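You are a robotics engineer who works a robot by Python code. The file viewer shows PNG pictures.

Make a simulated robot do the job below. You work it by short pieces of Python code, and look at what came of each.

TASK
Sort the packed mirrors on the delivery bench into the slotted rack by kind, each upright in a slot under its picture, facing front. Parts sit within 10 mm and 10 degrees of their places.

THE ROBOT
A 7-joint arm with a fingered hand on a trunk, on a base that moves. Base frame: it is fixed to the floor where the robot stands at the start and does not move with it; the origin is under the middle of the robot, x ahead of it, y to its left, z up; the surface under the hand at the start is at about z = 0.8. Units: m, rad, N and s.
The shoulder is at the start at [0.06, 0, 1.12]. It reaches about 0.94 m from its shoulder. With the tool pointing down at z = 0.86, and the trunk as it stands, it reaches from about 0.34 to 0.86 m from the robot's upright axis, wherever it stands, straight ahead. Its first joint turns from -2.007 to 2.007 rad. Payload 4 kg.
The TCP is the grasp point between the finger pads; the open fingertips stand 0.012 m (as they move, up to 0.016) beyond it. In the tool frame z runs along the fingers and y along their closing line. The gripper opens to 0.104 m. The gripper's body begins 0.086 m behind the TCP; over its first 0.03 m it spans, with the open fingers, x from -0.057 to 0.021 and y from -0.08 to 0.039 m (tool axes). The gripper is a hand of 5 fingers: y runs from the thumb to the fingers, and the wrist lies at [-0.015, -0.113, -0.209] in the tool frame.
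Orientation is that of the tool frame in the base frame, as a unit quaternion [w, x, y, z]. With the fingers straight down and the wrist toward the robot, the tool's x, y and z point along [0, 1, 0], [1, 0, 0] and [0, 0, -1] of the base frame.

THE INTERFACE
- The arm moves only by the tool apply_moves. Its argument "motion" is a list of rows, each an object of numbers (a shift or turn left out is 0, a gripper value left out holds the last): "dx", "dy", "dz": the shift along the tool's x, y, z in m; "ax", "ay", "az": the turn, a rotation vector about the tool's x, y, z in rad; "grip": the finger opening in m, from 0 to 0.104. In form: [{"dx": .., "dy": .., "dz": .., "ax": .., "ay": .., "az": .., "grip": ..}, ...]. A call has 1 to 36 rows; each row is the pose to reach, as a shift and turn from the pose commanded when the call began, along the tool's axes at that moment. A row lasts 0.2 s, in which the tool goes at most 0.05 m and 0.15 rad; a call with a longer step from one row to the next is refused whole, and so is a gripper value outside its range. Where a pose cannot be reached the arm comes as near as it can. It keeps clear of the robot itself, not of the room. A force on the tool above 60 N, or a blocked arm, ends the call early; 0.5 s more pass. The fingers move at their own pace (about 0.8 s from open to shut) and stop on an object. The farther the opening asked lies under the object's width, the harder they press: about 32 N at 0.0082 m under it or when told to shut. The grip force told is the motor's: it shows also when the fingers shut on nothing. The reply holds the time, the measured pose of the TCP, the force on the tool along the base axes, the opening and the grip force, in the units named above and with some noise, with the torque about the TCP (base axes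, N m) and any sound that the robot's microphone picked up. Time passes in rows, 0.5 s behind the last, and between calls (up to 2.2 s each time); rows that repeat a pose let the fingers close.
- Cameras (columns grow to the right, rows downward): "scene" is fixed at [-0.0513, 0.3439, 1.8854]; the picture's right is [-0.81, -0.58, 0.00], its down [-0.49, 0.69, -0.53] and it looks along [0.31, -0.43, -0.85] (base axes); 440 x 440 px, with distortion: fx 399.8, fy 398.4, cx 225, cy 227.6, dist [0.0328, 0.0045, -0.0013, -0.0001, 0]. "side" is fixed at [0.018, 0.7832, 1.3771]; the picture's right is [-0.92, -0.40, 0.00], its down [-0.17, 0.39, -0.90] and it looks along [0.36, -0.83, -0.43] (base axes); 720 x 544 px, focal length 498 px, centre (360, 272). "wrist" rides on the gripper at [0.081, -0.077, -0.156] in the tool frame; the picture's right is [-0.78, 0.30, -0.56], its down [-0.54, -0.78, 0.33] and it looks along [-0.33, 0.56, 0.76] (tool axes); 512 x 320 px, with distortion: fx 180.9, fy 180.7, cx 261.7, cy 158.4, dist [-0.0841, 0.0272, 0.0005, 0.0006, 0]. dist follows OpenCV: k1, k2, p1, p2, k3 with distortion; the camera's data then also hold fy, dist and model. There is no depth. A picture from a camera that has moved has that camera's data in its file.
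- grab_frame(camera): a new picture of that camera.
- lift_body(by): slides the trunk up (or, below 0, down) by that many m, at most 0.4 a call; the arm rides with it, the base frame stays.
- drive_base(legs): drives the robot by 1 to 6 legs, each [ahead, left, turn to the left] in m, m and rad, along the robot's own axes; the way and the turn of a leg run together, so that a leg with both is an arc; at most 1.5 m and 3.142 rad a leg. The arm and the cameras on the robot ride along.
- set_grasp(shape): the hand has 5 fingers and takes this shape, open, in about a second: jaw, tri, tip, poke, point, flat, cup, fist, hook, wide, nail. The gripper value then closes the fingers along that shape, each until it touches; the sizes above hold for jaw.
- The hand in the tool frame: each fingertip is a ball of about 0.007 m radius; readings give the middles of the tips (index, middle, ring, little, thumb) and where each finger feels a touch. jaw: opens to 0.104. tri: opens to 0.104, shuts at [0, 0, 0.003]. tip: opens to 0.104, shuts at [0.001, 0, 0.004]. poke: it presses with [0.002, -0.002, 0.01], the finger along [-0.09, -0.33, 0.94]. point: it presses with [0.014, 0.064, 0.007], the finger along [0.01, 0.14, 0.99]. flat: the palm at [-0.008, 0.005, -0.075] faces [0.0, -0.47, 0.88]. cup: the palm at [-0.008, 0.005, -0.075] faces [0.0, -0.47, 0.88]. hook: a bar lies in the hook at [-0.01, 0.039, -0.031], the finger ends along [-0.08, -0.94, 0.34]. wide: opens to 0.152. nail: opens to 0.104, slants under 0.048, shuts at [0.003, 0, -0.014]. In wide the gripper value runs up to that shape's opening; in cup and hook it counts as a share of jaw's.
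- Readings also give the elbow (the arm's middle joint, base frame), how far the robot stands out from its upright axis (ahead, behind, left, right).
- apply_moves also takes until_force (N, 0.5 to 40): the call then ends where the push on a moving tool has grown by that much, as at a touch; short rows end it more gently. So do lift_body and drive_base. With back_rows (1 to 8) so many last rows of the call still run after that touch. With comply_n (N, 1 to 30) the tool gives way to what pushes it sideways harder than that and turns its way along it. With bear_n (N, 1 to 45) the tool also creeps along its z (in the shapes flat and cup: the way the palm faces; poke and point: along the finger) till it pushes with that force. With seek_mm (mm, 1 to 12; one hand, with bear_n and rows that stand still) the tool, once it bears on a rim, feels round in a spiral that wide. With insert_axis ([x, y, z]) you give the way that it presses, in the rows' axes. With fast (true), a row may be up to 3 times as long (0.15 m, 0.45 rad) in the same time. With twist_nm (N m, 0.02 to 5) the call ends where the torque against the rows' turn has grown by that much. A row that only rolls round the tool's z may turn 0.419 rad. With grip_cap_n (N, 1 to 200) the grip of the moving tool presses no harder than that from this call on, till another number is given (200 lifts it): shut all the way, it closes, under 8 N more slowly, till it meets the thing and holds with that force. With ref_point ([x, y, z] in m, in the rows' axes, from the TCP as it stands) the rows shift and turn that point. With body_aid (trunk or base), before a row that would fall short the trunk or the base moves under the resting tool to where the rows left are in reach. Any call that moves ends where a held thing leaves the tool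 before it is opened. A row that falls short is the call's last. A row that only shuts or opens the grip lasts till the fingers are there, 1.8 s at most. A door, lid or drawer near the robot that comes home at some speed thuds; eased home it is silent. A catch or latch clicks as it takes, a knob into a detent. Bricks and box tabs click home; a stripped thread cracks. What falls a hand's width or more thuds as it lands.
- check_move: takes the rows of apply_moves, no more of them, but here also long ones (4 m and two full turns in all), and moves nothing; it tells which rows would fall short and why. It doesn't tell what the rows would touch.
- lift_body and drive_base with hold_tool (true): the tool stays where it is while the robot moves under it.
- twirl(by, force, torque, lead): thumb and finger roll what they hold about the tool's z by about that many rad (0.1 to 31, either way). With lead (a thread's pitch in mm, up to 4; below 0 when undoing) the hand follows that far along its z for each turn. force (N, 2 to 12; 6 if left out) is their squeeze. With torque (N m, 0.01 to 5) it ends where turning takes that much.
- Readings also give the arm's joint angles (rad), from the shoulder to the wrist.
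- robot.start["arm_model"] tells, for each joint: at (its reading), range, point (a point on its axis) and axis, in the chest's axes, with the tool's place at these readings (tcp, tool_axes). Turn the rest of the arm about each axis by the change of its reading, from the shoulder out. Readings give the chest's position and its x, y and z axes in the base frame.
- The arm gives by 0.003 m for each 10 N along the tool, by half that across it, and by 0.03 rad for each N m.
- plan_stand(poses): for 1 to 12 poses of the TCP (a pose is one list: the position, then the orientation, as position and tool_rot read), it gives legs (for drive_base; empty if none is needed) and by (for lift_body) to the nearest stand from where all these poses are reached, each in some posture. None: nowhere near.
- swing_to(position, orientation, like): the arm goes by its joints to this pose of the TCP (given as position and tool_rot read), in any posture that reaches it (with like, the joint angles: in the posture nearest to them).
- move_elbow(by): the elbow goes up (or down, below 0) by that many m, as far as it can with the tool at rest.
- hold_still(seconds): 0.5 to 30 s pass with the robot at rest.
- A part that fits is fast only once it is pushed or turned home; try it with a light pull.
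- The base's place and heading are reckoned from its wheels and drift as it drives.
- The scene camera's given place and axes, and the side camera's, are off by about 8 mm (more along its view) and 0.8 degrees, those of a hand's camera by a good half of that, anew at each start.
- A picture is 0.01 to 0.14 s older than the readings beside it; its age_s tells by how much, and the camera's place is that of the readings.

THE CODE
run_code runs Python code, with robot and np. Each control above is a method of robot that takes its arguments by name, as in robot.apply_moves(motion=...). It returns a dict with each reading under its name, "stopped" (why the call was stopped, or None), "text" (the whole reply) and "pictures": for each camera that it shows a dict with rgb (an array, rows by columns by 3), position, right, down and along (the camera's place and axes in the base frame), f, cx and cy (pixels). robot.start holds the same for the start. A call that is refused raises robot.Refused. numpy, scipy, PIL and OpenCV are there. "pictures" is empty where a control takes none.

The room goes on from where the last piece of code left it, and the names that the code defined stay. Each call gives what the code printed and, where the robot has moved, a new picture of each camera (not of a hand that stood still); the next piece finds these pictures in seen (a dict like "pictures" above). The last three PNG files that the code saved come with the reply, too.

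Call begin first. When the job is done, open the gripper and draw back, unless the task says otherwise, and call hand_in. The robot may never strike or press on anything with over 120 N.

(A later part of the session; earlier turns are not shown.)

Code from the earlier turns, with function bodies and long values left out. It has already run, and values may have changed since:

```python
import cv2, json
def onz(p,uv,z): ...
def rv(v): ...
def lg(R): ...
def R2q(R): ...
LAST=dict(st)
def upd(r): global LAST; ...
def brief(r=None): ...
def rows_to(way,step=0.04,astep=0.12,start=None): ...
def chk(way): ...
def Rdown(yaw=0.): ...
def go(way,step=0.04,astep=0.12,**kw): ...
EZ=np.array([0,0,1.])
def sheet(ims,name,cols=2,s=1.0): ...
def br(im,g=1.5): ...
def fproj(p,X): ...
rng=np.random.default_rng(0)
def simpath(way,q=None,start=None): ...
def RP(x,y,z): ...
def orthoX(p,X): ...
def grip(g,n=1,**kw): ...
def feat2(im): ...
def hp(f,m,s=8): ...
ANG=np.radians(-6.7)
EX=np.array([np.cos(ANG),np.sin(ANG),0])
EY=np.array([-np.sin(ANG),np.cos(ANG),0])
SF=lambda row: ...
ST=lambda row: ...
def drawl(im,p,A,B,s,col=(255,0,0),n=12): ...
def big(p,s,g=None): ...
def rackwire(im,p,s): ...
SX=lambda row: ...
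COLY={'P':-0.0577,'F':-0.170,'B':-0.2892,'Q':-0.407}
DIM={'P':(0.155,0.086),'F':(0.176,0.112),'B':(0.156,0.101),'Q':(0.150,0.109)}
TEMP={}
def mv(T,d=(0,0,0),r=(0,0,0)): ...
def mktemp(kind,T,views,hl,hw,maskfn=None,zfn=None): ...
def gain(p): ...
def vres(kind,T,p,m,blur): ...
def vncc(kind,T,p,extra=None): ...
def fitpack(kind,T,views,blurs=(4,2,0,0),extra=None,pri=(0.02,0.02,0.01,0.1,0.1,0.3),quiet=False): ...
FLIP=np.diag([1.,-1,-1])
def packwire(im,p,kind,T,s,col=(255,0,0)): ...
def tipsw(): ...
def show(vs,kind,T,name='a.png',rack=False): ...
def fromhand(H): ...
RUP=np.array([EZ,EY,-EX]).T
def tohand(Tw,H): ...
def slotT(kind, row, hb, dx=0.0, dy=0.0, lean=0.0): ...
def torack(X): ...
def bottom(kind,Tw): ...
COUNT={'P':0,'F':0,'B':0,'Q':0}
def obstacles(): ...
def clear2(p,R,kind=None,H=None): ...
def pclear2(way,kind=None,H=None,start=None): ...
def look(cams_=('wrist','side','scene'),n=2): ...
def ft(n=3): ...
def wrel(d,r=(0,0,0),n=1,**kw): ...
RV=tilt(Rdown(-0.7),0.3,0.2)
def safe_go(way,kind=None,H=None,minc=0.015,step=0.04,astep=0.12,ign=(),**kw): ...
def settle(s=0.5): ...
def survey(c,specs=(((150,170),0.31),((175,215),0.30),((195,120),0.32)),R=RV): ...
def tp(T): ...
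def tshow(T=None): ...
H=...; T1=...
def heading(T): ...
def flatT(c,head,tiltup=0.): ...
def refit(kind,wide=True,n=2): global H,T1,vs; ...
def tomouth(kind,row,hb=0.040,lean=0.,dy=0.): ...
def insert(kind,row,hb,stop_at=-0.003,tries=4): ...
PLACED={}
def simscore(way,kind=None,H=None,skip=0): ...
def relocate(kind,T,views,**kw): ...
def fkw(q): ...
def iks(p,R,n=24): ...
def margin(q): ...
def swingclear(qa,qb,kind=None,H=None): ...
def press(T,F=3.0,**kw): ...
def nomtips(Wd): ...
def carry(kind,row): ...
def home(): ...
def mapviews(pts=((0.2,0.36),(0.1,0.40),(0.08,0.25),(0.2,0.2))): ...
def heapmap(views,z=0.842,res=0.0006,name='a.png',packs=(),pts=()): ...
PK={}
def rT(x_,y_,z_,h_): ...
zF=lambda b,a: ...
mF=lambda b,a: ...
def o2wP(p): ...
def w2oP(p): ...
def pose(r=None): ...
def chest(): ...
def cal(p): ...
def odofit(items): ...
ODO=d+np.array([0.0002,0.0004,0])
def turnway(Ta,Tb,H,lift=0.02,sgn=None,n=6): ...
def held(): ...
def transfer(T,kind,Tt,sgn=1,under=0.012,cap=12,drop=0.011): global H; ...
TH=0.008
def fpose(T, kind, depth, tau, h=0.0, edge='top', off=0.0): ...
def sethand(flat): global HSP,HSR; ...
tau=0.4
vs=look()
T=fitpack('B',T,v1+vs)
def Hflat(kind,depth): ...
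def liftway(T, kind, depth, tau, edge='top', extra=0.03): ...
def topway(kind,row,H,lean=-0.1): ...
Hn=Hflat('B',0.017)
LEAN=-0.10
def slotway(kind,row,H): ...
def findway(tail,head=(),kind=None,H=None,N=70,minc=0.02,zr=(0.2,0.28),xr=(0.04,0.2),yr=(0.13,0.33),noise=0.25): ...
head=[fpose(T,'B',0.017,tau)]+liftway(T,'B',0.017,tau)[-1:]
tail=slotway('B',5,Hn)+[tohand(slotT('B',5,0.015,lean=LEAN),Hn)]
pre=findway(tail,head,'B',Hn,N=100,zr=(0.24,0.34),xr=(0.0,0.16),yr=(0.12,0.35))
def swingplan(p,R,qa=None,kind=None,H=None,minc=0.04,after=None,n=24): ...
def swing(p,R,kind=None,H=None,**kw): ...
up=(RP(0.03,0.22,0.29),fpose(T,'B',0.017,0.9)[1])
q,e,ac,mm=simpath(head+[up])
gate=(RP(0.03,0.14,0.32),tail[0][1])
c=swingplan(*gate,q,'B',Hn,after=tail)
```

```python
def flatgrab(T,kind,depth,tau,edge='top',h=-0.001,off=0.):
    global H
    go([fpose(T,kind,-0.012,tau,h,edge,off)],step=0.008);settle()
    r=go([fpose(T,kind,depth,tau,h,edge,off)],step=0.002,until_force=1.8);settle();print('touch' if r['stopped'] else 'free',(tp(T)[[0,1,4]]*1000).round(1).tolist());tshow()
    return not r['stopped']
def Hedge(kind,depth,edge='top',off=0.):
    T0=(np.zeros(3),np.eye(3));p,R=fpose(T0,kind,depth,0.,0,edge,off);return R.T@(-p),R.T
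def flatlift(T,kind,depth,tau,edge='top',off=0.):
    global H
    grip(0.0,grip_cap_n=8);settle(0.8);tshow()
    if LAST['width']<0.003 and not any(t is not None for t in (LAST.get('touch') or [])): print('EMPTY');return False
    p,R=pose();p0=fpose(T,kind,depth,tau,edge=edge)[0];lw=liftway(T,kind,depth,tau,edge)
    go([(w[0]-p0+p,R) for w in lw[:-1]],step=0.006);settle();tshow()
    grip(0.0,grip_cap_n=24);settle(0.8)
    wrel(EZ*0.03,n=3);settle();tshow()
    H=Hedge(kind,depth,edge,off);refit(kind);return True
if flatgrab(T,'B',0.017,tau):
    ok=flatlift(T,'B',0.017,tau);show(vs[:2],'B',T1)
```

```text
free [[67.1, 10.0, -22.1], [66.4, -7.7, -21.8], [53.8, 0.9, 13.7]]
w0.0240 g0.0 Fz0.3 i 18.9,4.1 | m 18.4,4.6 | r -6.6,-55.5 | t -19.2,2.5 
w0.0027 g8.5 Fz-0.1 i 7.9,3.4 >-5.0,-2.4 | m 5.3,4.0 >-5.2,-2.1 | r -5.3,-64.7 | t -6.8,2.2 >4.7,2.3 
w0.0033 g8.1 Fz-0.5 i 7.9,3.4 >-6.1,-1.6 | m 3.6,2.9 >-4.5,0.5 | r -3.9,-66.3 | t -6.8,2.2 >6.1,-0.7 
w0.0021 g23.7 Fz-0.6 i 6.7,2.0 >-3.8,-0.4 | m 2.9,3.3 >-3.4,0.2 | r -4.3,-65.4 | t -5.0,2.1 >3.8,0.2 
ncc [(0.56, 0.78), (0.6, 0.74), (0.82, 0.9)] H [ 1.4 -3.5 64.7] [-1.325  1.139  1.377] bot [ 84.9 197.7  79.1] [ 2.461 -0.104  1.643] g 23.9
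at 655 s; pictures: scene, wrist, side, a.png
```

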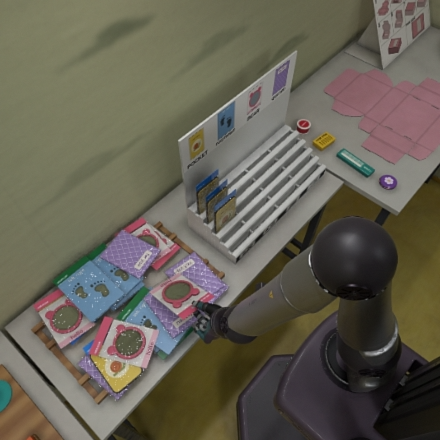

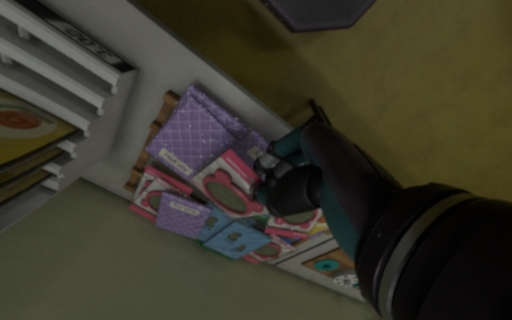

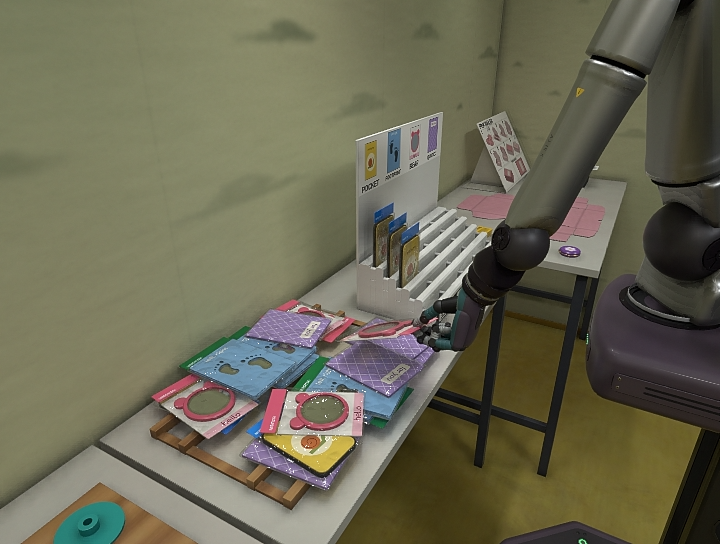

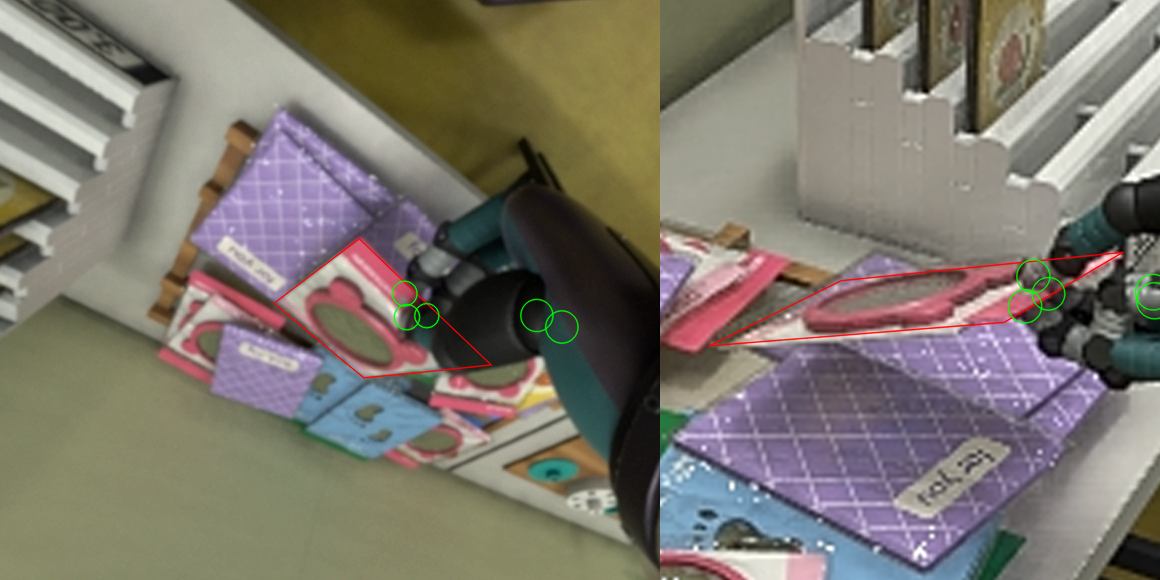

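```python
def refit(kind,wide=True,n=2):
    global H,T1,vs
    settle();vs=look(n=n)
    T1=fitpack(kind,fromhand(H),vs,blurs=(3,1.5,0,0) if wide else (1.5,0,0),pri=(.01,.01,.01,.15,.2,.15) if wide else (.004,.004,.004,.06,.08,.04),quiet=True)
    H_old=H;p,R=pose();H=(R.T@(T1[0]-p),R.T@T1[1])
    b,a=bottom(kind,T1)
    ref=min([FLIP]+[Hedge(kind,0,e)[1] for e in('top','bottom','left','right')],key=lambda M:np.linalg.norm(lg(H[1]@M.T))) if LAST['shape']=='tri' else FLIP
    pin=H[1].T@(np.array([0,0,0.003])-H[0])
    print('ncc',[vncc(kind,T1,v)[0] for v in vs],'pinch',(pin*1000).round(1),'rot',lg(H[1]@ref.T).round(3),'bot',(b*1000).round(1),a.round(3),'g',LAST['grip_force'])
    return np.linalg.norm(lg(H_old[1].T@H[1]))
refit('B')
safe_go([up],'B',H,ign=('heap',),step=0.02,astep=0.06);d=refit('B');tshow();assert held()
tail=slotway('B',5,H)
gate=tohand((RP(0.03,0.14,0.255),RUP),H)
swing(*gate,'B',H,after=tail);refit('B');tshow();show(vs,'B',T1)
```

```text
ncc [0.57, 0.6, 0.82] pinch [61.1  1.5 -3.9] rot [0.003 0.034 0.198] bot [ 84.6 198.1  79.7] [ 2.458 -0.117  1.636] g 24.1
ncc [0.38, 0.1, 0.12] pinch [63.2  1.1 -3.7] rot [0.024 0.039 0.142] bot [119.7 212.6 179. ] [ 2.815 -0.008  1.018] g 24.1
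w0.0008 g24.1 Fz-0.6 i 5.5,1.8 >-4.2,0.1 | m 4.3,2.9 >-5.4,1.2 | r -4.3,-65.4 | t -5.9,1.4 >4.0,-0.3 
swing 0.79 0.055 0.03 [-0.15 -0.   -0.04  1.99 -0.02  0.49 -0.03] -> [-0.026, -0.005, 0.086, 1.99, -0.017, 0.489, -0.044]
ncc [0.54, 0.66, 0.35] pinch [62.8  0.4 -5.7] rot [0.008 0.053 0.137] bot [ 33.5 142.6 177.2] [ 0.009 -0.013 -0.012] g 24.2
w0.0015 g24.2 Fz-0.9 i 5.5,1.8 >-3.9,-0.3 | m 2.4,2.8 >-3.9,0.4 | r -4.3,-65.4 | t -5.6,1.9 >4.7,0.4
at 663 s; pictures: scene, wrist, side, a.png
```

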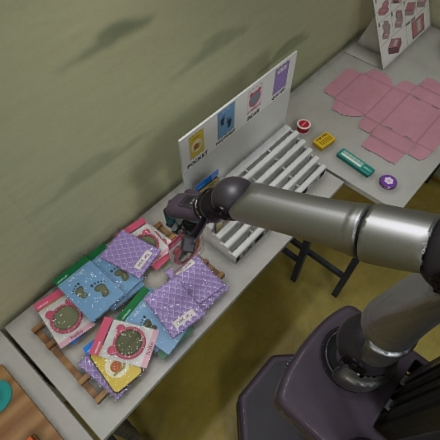

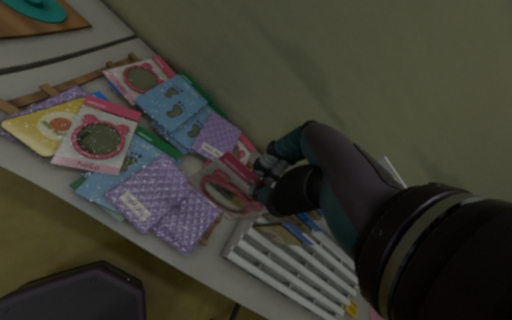

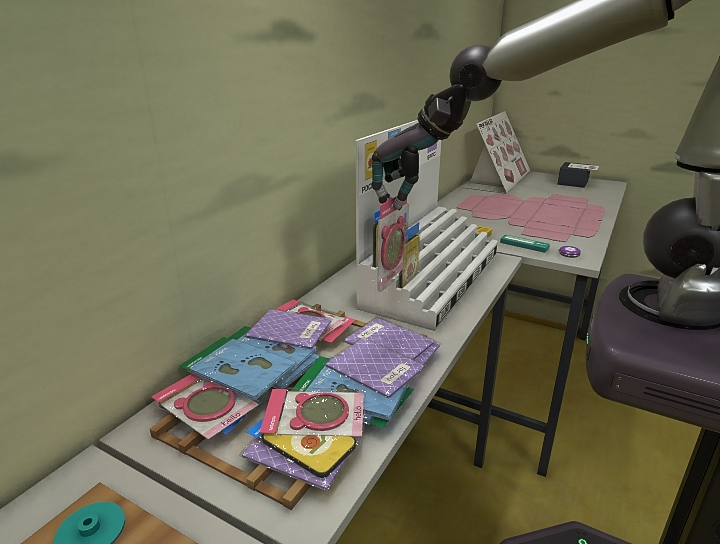

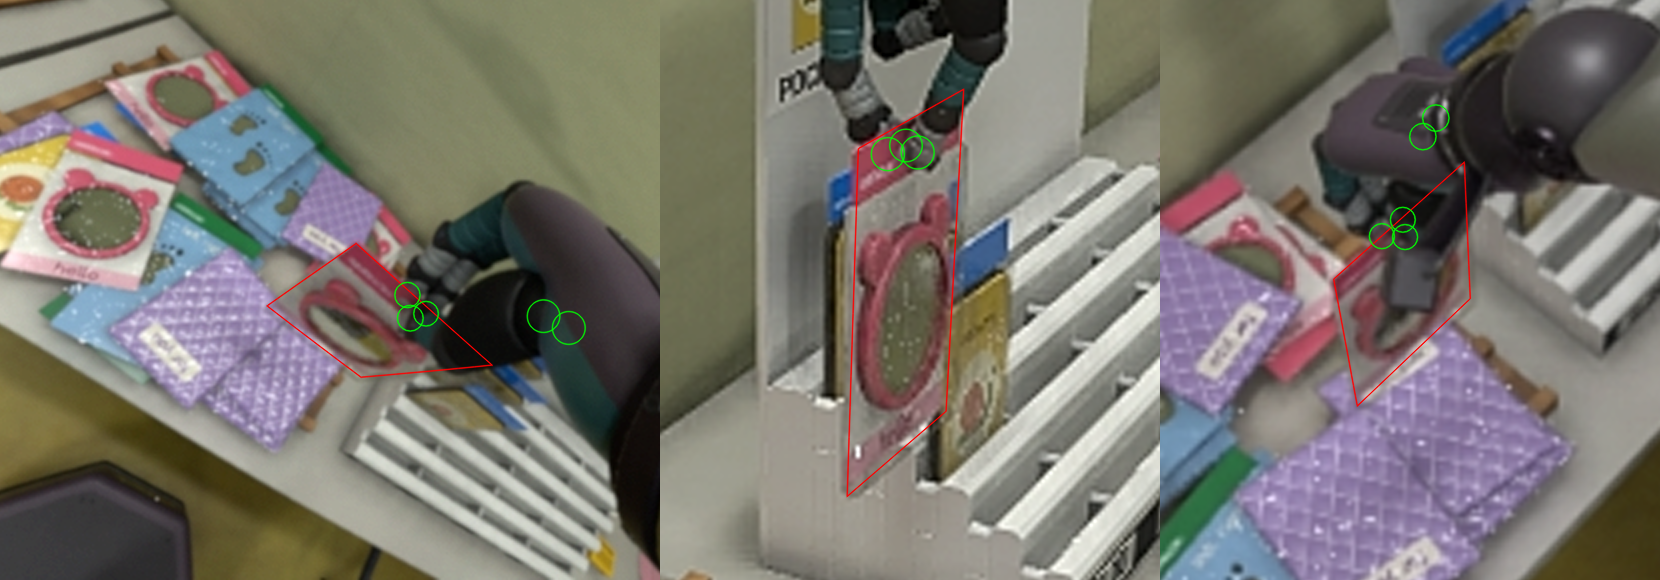

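```python
def visible(p,X):
    o=torack(np.array(p['position']));B=torack(X);d=o-B;ok=np.ones(X.shape[:-1],bool)
    with np.errstate(divide='ignore',invalid='ignore'):
        for k,(lo,hi) in obstacles().items():
            if k in SKIP or k=='board': continue
            if not k.startswith('rail'): lo=lo-[0.001,0.002,0];hi=hi+[-0.004,0.002,0.002]
            t1=(lo-B)/d;t2=(hi-B)/d;a=np.minimum(t1,t2).max(-1);b=np.maximum(t1,t2).min(-1)
            ok&=~((a<b)&(b>0)&(a<1))
    return ok
SKIP=set()
_orthoX=orthoX
def orthoV(p,X):
    im,m=_orthoX(p,X)
    if torack(X[X.shape[0]//2,X.shape[1]//2])[1]<0.05: m=m*visible(p,X)
    return im,m.astype(np.uint8)
def fitpack(kind,T,views,blurs=(4,2,0,0),extra=None,pri=(0.02,0.02,0.01,0.1,0.1,0.3),quiet=False):
    t=TEMP[kind];T0=T;sc=np.array([.0005]*3+[.008]*3)
    for blur in blurs:
        ms=[];vs_=[]
        for p in views:
            dv=p['position']-T[0]
            if dv@T[1][:,2]/np.linalg.norm(dv)<0.12: continue
            _,m=orthoV(p,T[0]+t['pts']@T[1].T);m=(cv2.erode(m,np.ones((5,5)),borderValue=1)>0)&t['mask']
            if extra is not None: m&=extra
            if m.sum()>500: ms.append(m);vs_.append(p)
        if not vs_: break
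        def res(T_): return np.concatenate([vres(kind,T_,p,m,blur) for p,m in zip(vs_,ms)])
        for it in range(4):
            e=res(T);k=1+blur/2
            J=np.array([(res(mv(T,*(np.eye(6)[i]*sc*k).reshape(2,3)))-res(mv(T,*(-np.eye(6)[i]*sc*k).reshape(2,3))))/(2*sc[i]*k) for i in range(6)]).T
            s=1.5*np.median(np.abs(e))+1e-4
            w=1/(1+(e/(3*s))**2)/s**2/30
            cur=np.r_[T0[1].T@(T[0]-T0[0]),lg(T0[1].T@T[1])];Pm=np.diag(1/np.array(pri)**2)
            Hh=J.T@(J*w[:,None])+Pm;dx=-np.linalg.solve(Hh,J.T@(w*e)+Pm@cur)
            T=mv(T,dx[:3]*1.2,dx[3:]*1.2)
            if np.abs(dx/sc).max()<0.1: break
    if not quiet: print(kind,'rack',(torack(T[0])*1000).round(1),'head %.3f'%(heading(T)-ANG),'n',T[1][:,2].round(3),'ncc',[vncc(kind,T,p,extra)[0] for p in views])
    return T
def vncc(kind,T,p,extra=None):
    t=TEMP[kind];im,m=orthoV(p,T[0]+t['pts']@T[1].T);m=(m>0)&t['mask']
    if extra is not None: m&=extra
    if m.sum()<300: return 0,0
    a=hp(feat2(br(im,gain(p))),m,10)[m].ravel();b=hp(t['f'],m,10)[m].ravel()
    return round(float(a@b/np.linalg.norm(a)/np.linalg.norm(b)),2),round(float(m.sum()/t['mask'].sum()),2)
def show(vs,kind,T,name='a.png',rack=False,box=200):
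    ims=[]
    for p in vs:
        s=3 if p['cam']=='wrist' else 4
        im=big(p,s)
        if T is not None: packwire(im,p,kind,T,s)
        if rack: rackwire(im,p,s)
        u,v=((fproj(p,(T[0] if T is not None else pose()[0])[None])[0][0])*s).astype(int)
        u=int(np.clip(u,box,im.shape[1]-box));v=int(np.clip(v,box,im.shape[0]-box));ims.append(im[v-box:v+box,u-box:u+box])
    sheet(ims,name,len(ims),1)
way=slotway('B',5,H)
safe_go(way[:2],'B',H,minc=0.012,step=0.03);refit('B',False)
way=slotway('B',5,H)
safe_go(way[2:],'B',H,minc=0.008,step=0.02);refit('B',False)
print(pclear2([tohand(slotT('B',5,0.015,lean=LEAN),H)]))
show(vs,'B',T1,rack=True)
```

```text
ncc [0.52, 0.62, 0.54] pinch [61.5 -0.4 -5.1] rot [0.036 0.045 0.174] bot [ -24.9 -289.6  146. ] [-0.041 -0.027  0.007] g 23.9
ncc [0.52, 0.65, 0.5] pinch [62.4  1.9 -4.1] rot [0.056 0.032 0.199] bot [ 135.9 -292.3  147. ] [-0.03  -0.077  0.011] g 24.1
{'board': (0.004, 0), 'rail5': (0.11, 0), 'rail4': (0.128, 0), 'rail3': (0.146, 0)}
at 671 s; pictures: scene, wrist, side, a.png
```

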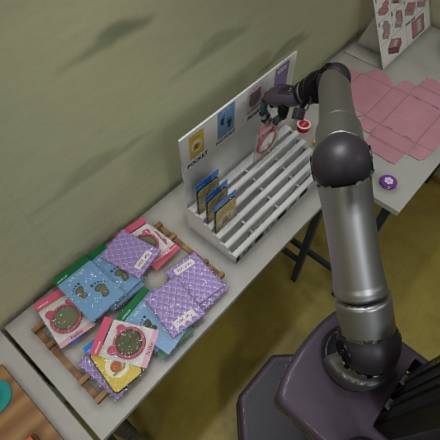

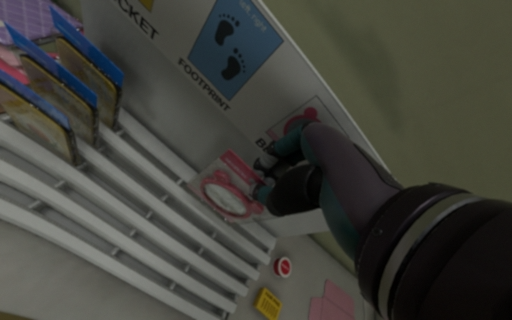

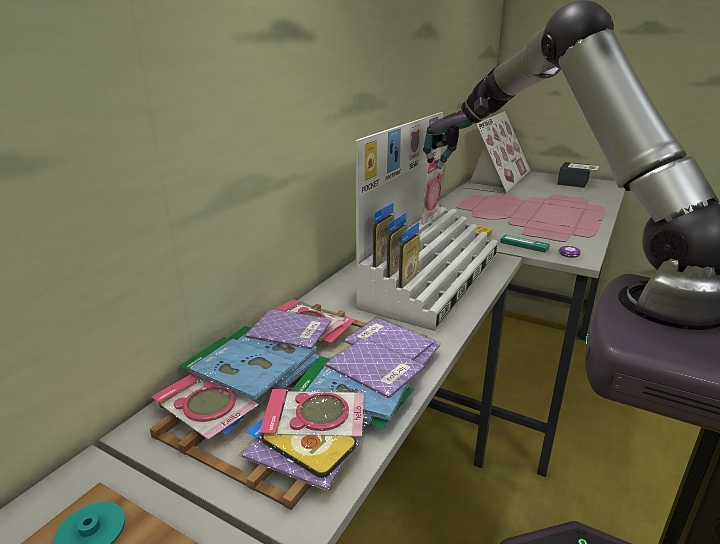

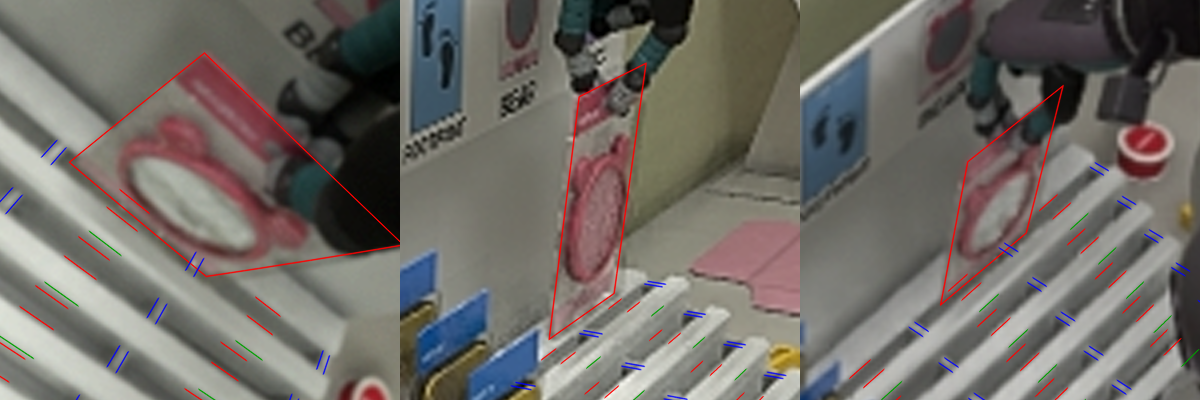

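```python
hb=tomouth('B',5,lean=LEAN);va=vs;Ta=T1
r=insert('B',5,hb,stop_at=0.012);tshow()
refit('B',False)
show(va[:2]+vs[:2],'B',None,rack=False)
```

```text
ncc [0.51, 0.64, 0.48] pinch [63.2 -0.9 -4.3] rot [0.045 0.023 0.208] bot [ 149.  -288.3  139.9] [-0.005 -0.109  0.005] g 23.9
ncc [0.53, 0.65, 0.51] pinch [62.3 -0.9 -4.9] rot [0.055 0.028 0.204] bot [ 148.9 -290.7  125.6] [-0.001 -0.098  0.002] g 24.4
contact hb 34.0 [-0.07 -0.03  1.57] lever 9 touch [1, 1, 0, 0, 1]
[(38, 0.1, -0.0, -0.4), (36, 0.3, -0.1, -0.3)] stuck at 0.033999999999999996
w0.0011 g24.3 Fz1.8 i 7.0,2.3 >-5.3,-0.1 | m 3.6,3.7 >-4.5,-0.4 | r -4.3,-65.4 | t -5.6,2.2 >4.3,-0.1 
ncc [0.5, 0.63, 0.49] pinch [63.5  0.2 -4.5] rot [0.068 0.049 0.137] bot [ 146.8 -285.7  119.4] [ 0.076 -0.08  -0.013] g 23.9
at 681 s; pictures: scene, wrist, side, a.png
```

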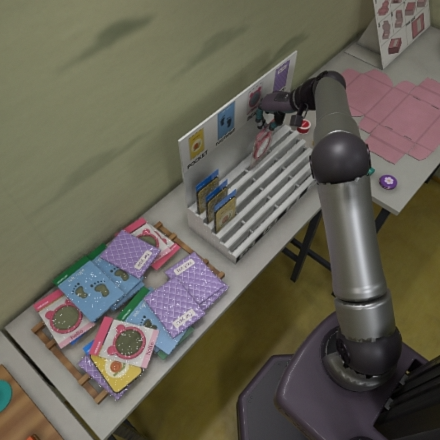

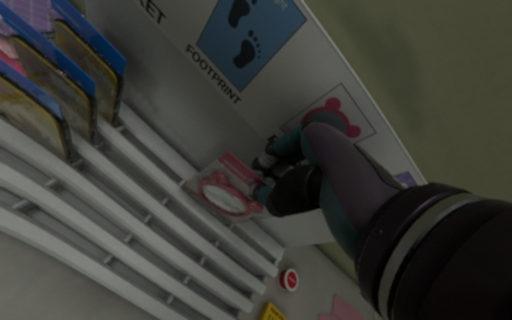

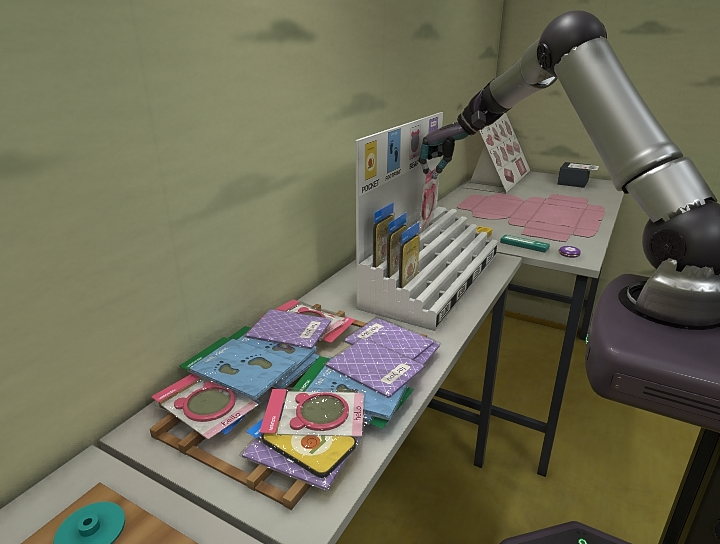

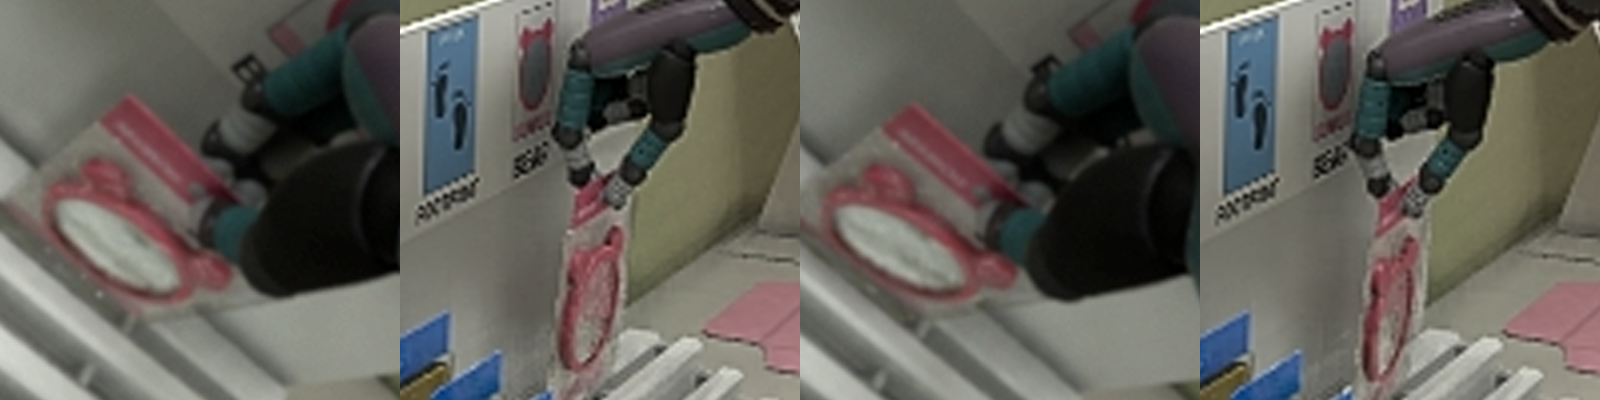

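```python
def boxwire(im,p,kind,T,s,col=(255,0,0)):
    L,Wd=DIM[kind]
    for z,c_ in((0,col),(-TH,(255,160,0))):
        c=[T[0]+T[1]@np.array([a*L/2,b*Wd/2,z]) for a,b in[(1,1),(1,-1),(-1,-1),(-1,1)]]
        for i in range(4): drawl(im,p,c[i],c[(i+1)%4],s,c_)
def zoom(vs,X,kind=None,T=None,row=None,name='a.png',half=45,raw=True):
    ims=[]
    for wire in ((False,True) if raw else (True,)):
        for p in vs:
            s=220//half;im=big(p,s,2.0 if p['cam']=='wrist' else 1.15)
            if wire:
                if T is not None: boxwire(im,p,kind,T,s)
                if row:
                    w=DIM[kind][1]/2+0.003;c=[RP(SX(row)+a*0.007,COLY[kind]+b*w,ST(row)-0.003) for a,b in[(1,1),(1,-1),(-1,-1),(-1,1)]]
                    for i in range(4): drawl(im,p,c[i],c[(i+1)%4],s,(0,0,255))
            u,v=(fproj(p,X[None])[0][0]*s).astype(int);b=half*s
            u=int(np.clip(u,b,im.shape[1]-b));v=int(np.clip(v,b,im.shape[0]-b));ims.append(im[v-b:v+b,u-b:u+b])
    sheet(ims,name,len(vs),1)
vs=look(n=5)
zoom(vs,RP(SX(5),COLY['B'],ST(5)+0.03),'B',T1,5,half=40)
```

```text
at 681 s; pictures: a.png
```

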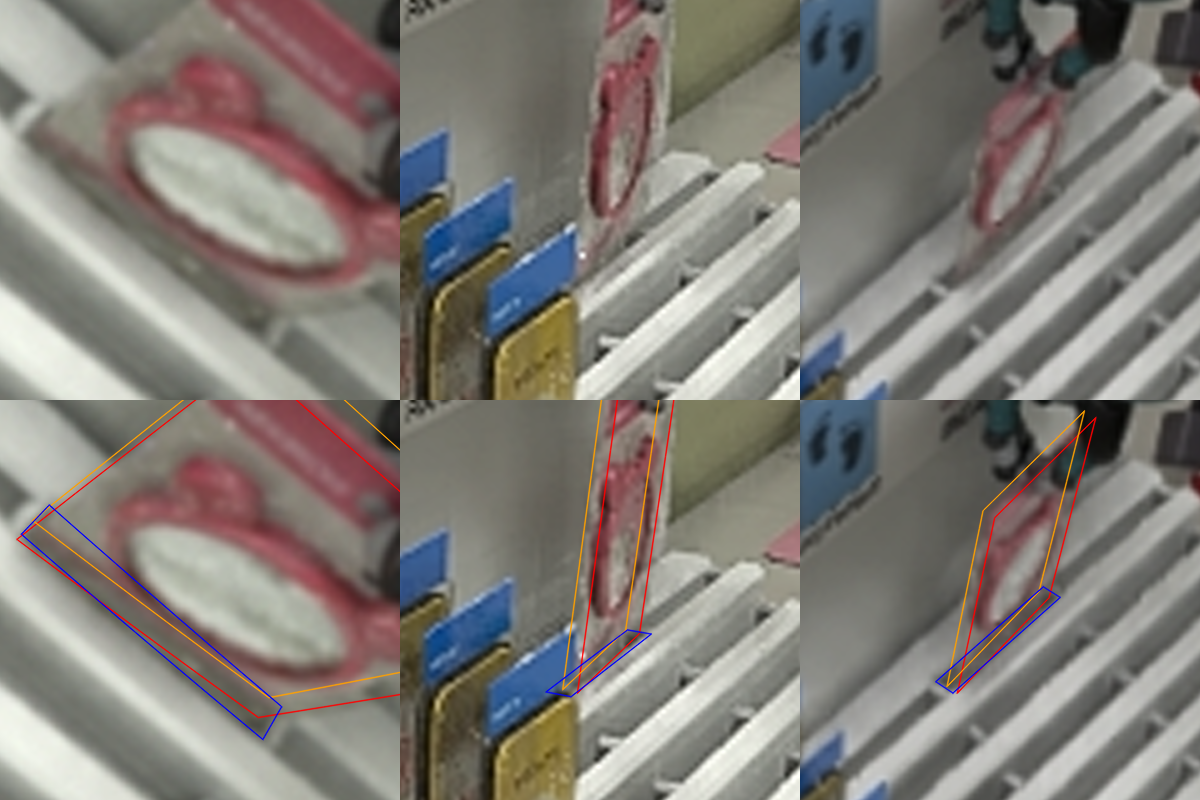

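```python
wrel(EZ*0.004)
go([tohand(slotT('B',5,0.037,lean=LEAN),H)],step=0.004,astep=0.03);settle();vs=look(n=4)
Tn=fromhand(H)
for vv_ in ([vs[0]],[vs[0],vs[2]],vs):
    Tx=fitpack('B',Tn,vv_,blurs=(1.5,0,0),pri=(.003,.003,.003,.06,.08,.04),quiet=True);print(bottom('B',Tx))
zoom(vs,RP(SX(5),COLY['B'],ST(5)+0.03),'B',Tn,5,half=40)
```

```text
(array([ 0.1493, -0.2865,  0.1263]), array([-0.014 , -0.1091, -0.0029]))
(array([ 0.1505, -0.2873,  0.1234]), array([-0.0233, -0.1005, -0.0019]))
(array([ 0.1498, -0.2856,  0.1253]), array([-0.0052, -0.1012, -0.0131]))
at 684 s; pictures: scene, wrist, side, a.png
```

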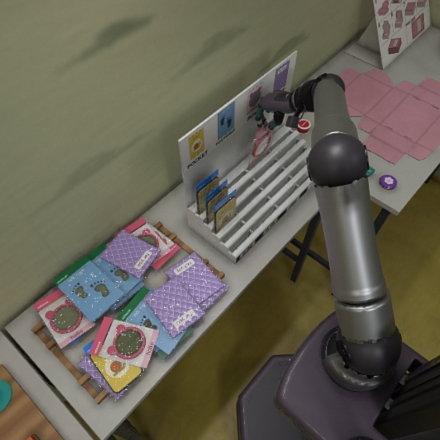

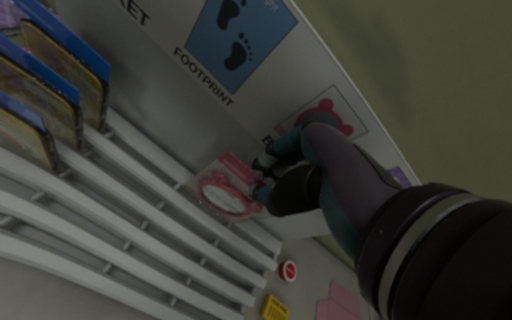

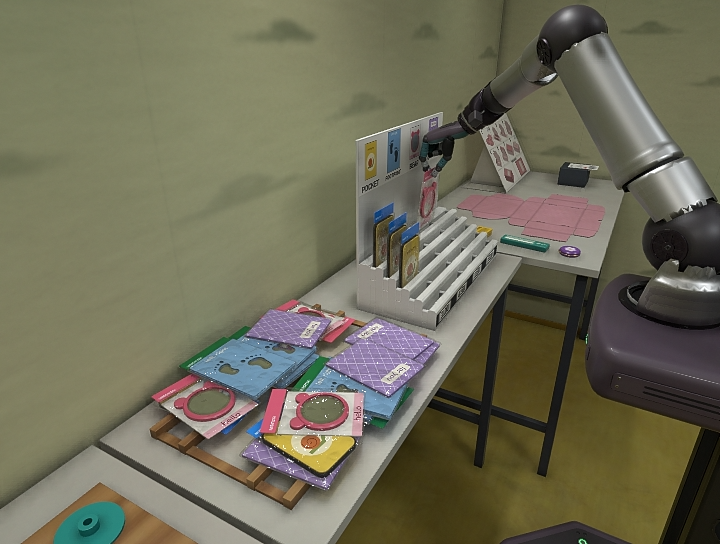

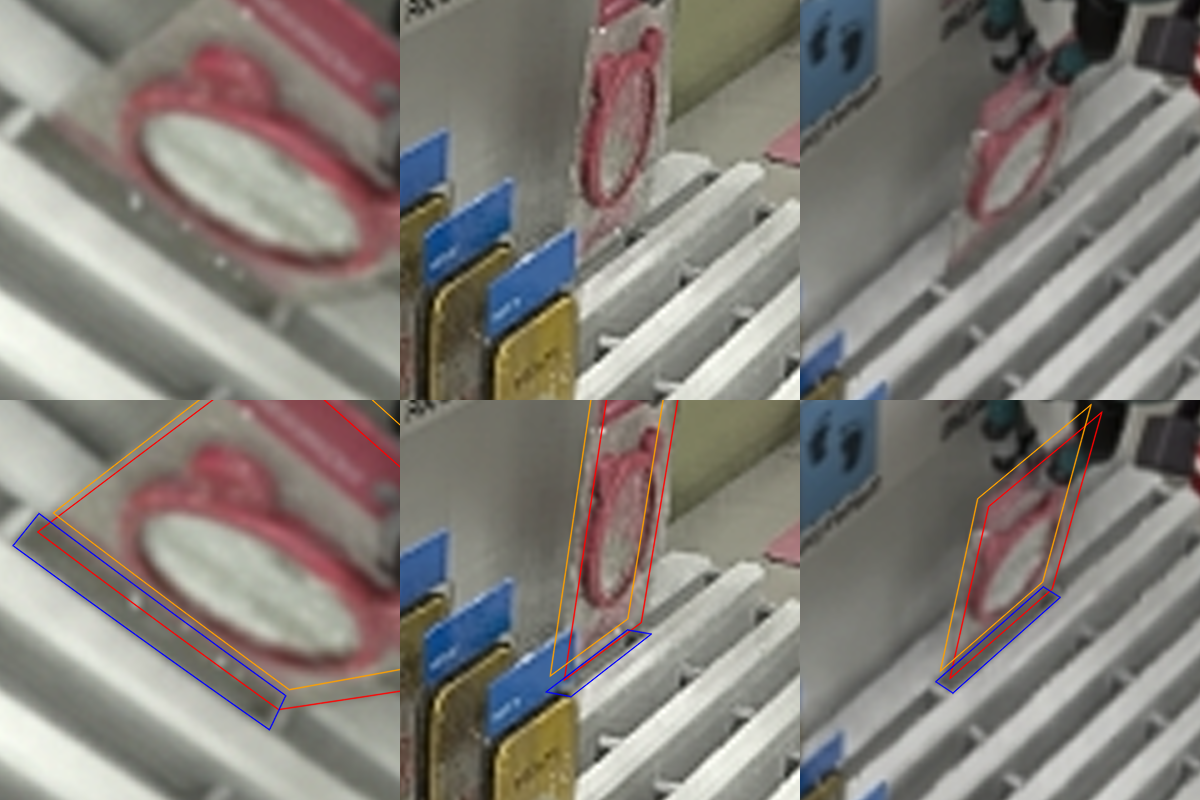

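```python
def insert(kind,row,hb,stop_at=-0.003,tries=4,thr=1.3):
    F0,T0=ft(4);log=[];dy=0;dx=0
    while hb>stop_at:
        s=0.0015 if hb>0.024 else 0.003 if hb>0.006 else 0.0015
        wrel(-EZ*s);hb-=s;F=ft(1)[0]-F0
        if np.abs(F).max()>0.8:
            F,Tq=ft(3);F=F-F0;Tq=Tq-T0
            if F[2]>thr:
                L=DIM[kind][0];arm=torack(fromhand(H)[0])[2]-L/2-torack(pose()[0])[2]
                ly=(Tq[0]+arm*F[1])/F[2]
                print('contact hb %.1f'%(hb*1000),F.round(2),'lever %.0f'%(ly*1000),'touch',[int(t is not None) for t in LAST['touch']])
                if hb<0.005: print(log,'seated, dx,dy',dx,dy);return True
                tries-=1
                if tries<0 or hb<0.019 or hb>0.0305 or abs(ly)<0.015: print(log,'stuck at',hb);return hb
                c=-np.sign(ly)*0.002;wrel(EZ*0.003);hb+=0.003;wrel(EY*c);dy+=c
                continue
            c=np.clip(F[:2]*0.0012,-0.0015,0.0015)*(np.abs(F[:2])>0.5)
            if np.abs(c).max()>0: wrel(EX*c[0]+EY*c[1]);dx+=c[0];dy+=c[1]
        if np.abs(F).max()>0.6: log.append((round(hb*1000),*[round(float(f),1) for f in F]))
    print(log,'end, dx,dy',dx,dy);return True
wrel(-EY*0.002)
r=insert('B',5,0.038,stop_at=0.012);tshow()
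refit('B',False)
zoom(vs,RP(SX(5),COLY['B'],ST(5)+0.06),'B',T1,5,half=55,raw=False)
```

```text
[(20, 0.5, -0.2, -0.6)] end, dx,dy 0 0
w0.0015 g23.4 Fz-0.6 i 6.0,1.6 >-4.9,0.2 | m 3.6,3.0 >-5.0,-0.1 | r -4.3,-65.4 | t -5.3,1.8 >2.9,0.6 
ncc [0.55, 0.63, 0.54] pinch [62.9 -1.1 -4.8] rot [0.033 0.038 0.169] bot [ 154.3 -290.5   99.3] [-0.035 -0.136  0.004] g 24.2
at 703 s; pictures: scene, wrist, side, a.png
```

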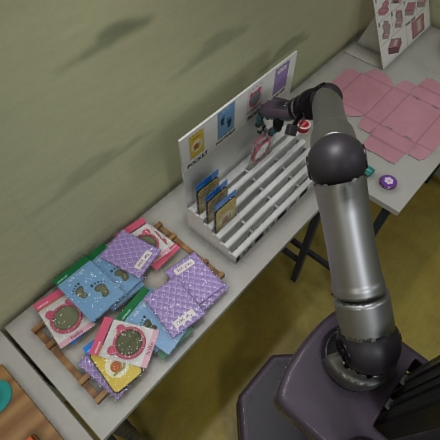

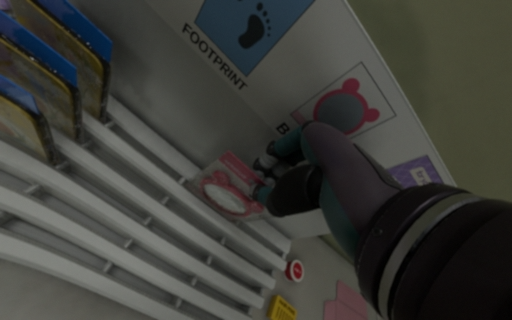

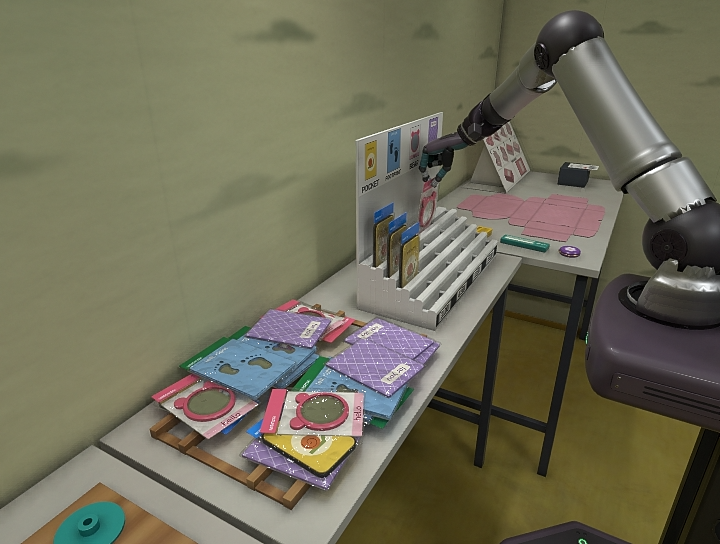

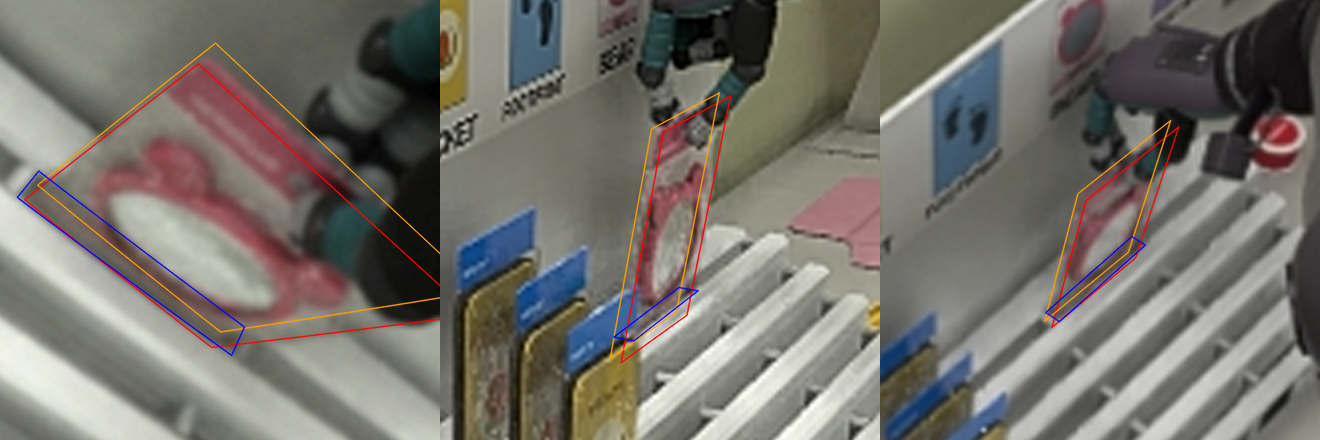

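```python
def seat_top(kind,row,hb):
    global vs
    F0=ft(3)[0]
    while hb>-0.004:
        wrel(-EZ*0.002);hb-=0.002;F=ft(1)[0]-F0
        if F[2]>1.0:
            F=ft(2)[0]-F0
            if F[2]>1.0: break
    print('floor at hb %.1f'%(hb*1000),F.round(1))
    assert hb<0.005
    wrel(EZ*0.001)
    g=0.006 if kind!='Q' else 0.012
    grip(g);settle();tshow()
    p,R=pose();tip=p+R@np.array([0,0,0.004]);b=torack(tip)
    R2=rv(EY*-0.33)@Rdown(ANG);t2=RP(SX(row)+0.002,b[1],b[2]+0.001)
    r=go([(t2-R2@np.array([0,0,0.004]),R2)],step=0.002,astep=0.03,until_force=2.5);settle();print(r['stopped'],ft(1)[0].round(1),(torack(tipsw()[[0,1,4]])*1000).round(1).tolist())
    wrel(EZ*0.03,n=6);wrel(EZ*0.02-EX*0.03,n=3);settle(1.0)
    COUNT[kind]=6-row;return measure(kind,row)
def measure(kind,row,views=None):
    global vs,SKIP
    vs=views or look(n=3);SKIP={'%s%d'%(kind,row)}
    Tq=fitpack(kind,slotT(kind,row,0),vs,blurs=(4,3,1.5,0,0),pri=(.012,.003,.012,.02,.2,.02),quiet=True)
    b,a=bottom(kind,Tq);PLACED[kind,row]=Tq
    print('PLACED',kind,row,'err mm',((b-[SX(row),COLY[kind],SF(row)])*1000).round(1),'deg',np.degrees(a).round(1),[vncc(kind,Tq,v) for v in vs]);SKIP=set();return Tq
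Tq=seat_top('B',5,0.012)
zoom(vs,Tq[0],'B',Tq,5,half=55,raw=False)
```

```text
floor at hb -2.0 [-0.3 -0.5  3.6]
w0.0062 g0.1 Fz-0.3 i 8.0,2.6 | m 6.6,2.9 >-8.6,-0.5 | r -4.3,-65.4 | t -9.4,2.2 >7.2,0.0 
None [ 0.3 -0.2  0.2] [[160.5, -282.5, 229.6], [162.3, -299.3, 228.8], [140.9, -290.8, 223.8]]
PLACED B 5 err mm [ 3.3 -1.6 -0.7] deg [-2.  -1.   0.1] [(0.71, 0.63), (0.71, 0.67), (0.64, 0.66)]
at 721 s; pictures: scene, wrist, side, a.png
```

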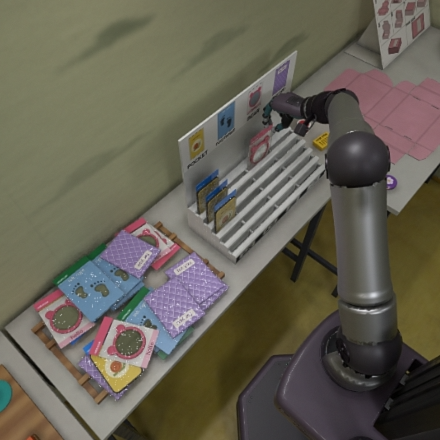

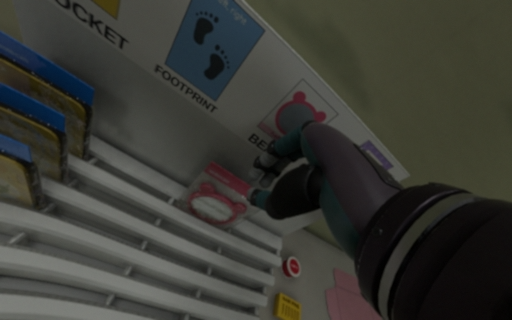

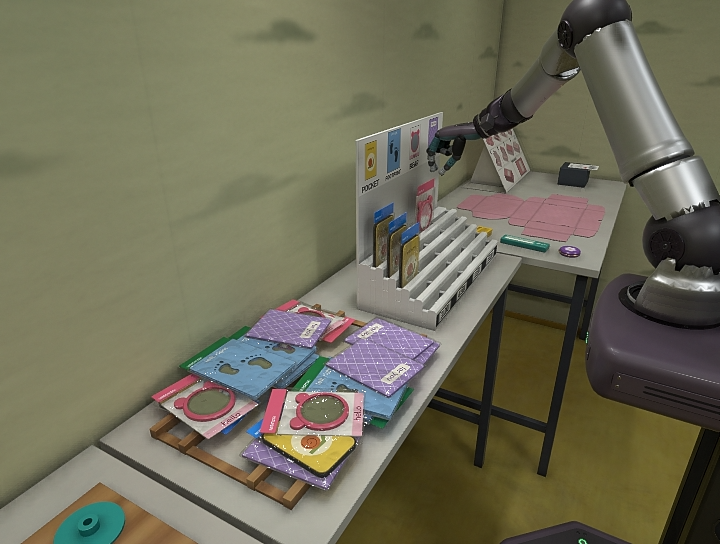

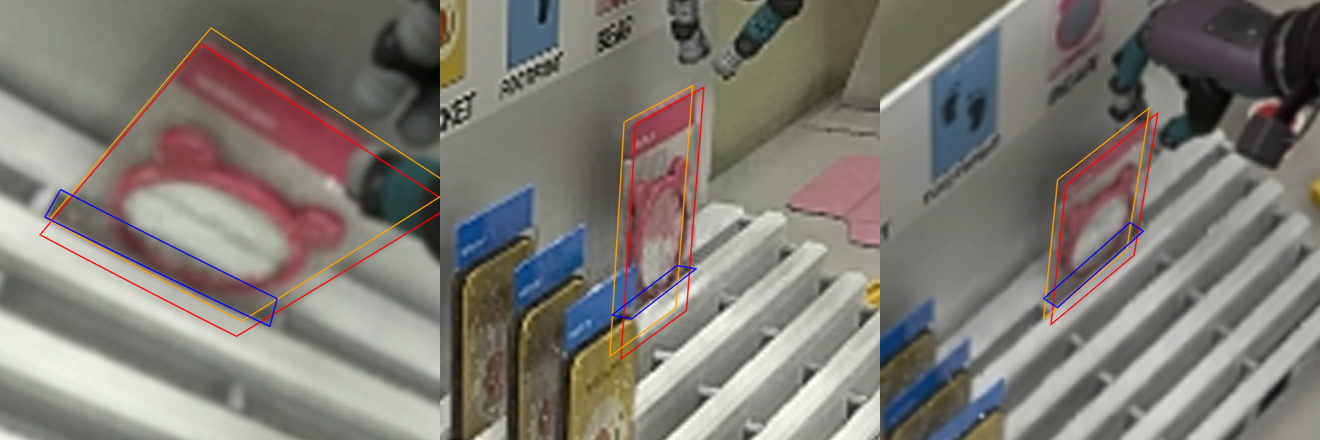

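```python
def home():
    p,R=pose();b=torack(p)
    if b[1]<0.05:
        z=max(0.29,b[2]);way=[(RP(min(b[0],0.04),b[1],z),R),(RP(0.04,0.1,z),R)]
        safe_go(way)
    elif b[2]<0.2: safe_go([(p+EZ*(0.22-b[2]),R)],ign=('heap',),minc=0.005)
    tgt=(RP(0.10,0.2,0.25),RV)
    try: swing(*tgt,minc=0.035)
    except RuntimeError as e:
        print(e);safe_go(findway([tgt])+[tgt])
def mapviews(pts=((0.2,0.36),(0.06,0.40),(0.04,0.25),(0.18,0.25))):
    out=[]
    for x_,y_ in pts:
        out+=survey(RP(x_,y_,0.04),specs=(((175,160),0.33),))
    return out+look(['side','scene'],3)
home();MV=mapviews();WV=MV[:-1]
PK.pop('B1')
PK['Q1']=('Q',relocate('Q',PK['Q1'][1],WV,dxy=0.012,dh=0.1))
PK['Q3']=('Q',relocate('Q',rT(0.238,0.193,0.045,np.pi+0.2),WV,dxy=0.018,dh=0.1))
PK['B2']=('B',fitpack('B',PK['B2'][1],WV))
mktemp('F',PK['F1'][1],MV[:4],0.089,0.055,zfn=zF)
print(torack(onz(MV[-2],(370,495),.8015)),torack(onz(MV[-2],(440,384),.8015)))
heapmap(MV,z=0.838,packs=PK.values())
```

```text
swing 0.84 0.123 0.08 [-0.44  0.4  -0.28  1.69 -0.02  0.69  0.85] -> [-0.41, 0.389, -0.239, 1.689, -0.042, 0.698, 0.873]
Q rack [ 23.1 221.4  45.6] head 2.981 n [-0.013 -0.001  1.   ] ncc [0.43, 0.34, 0.78, 0.64, 0.66]
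Q rack [237.  191.2  45.3] head -2.929 n [ 0.02  -0.009  1.   ] ncc [0.47, 0.73, 0.72, 0.84, 0.65]
B rack [ 51.2 373.5  45.2] head 0.481 n [0.006 0.003 1.   ] ncc [0.89, 0.85, 0.87, 0.83, 0.81]
[-0.0879  0.4428  0.0015] [-0.0825  0.1645  0.0015]
at 738 s; pictures: scene, wrist, side, a.png
```

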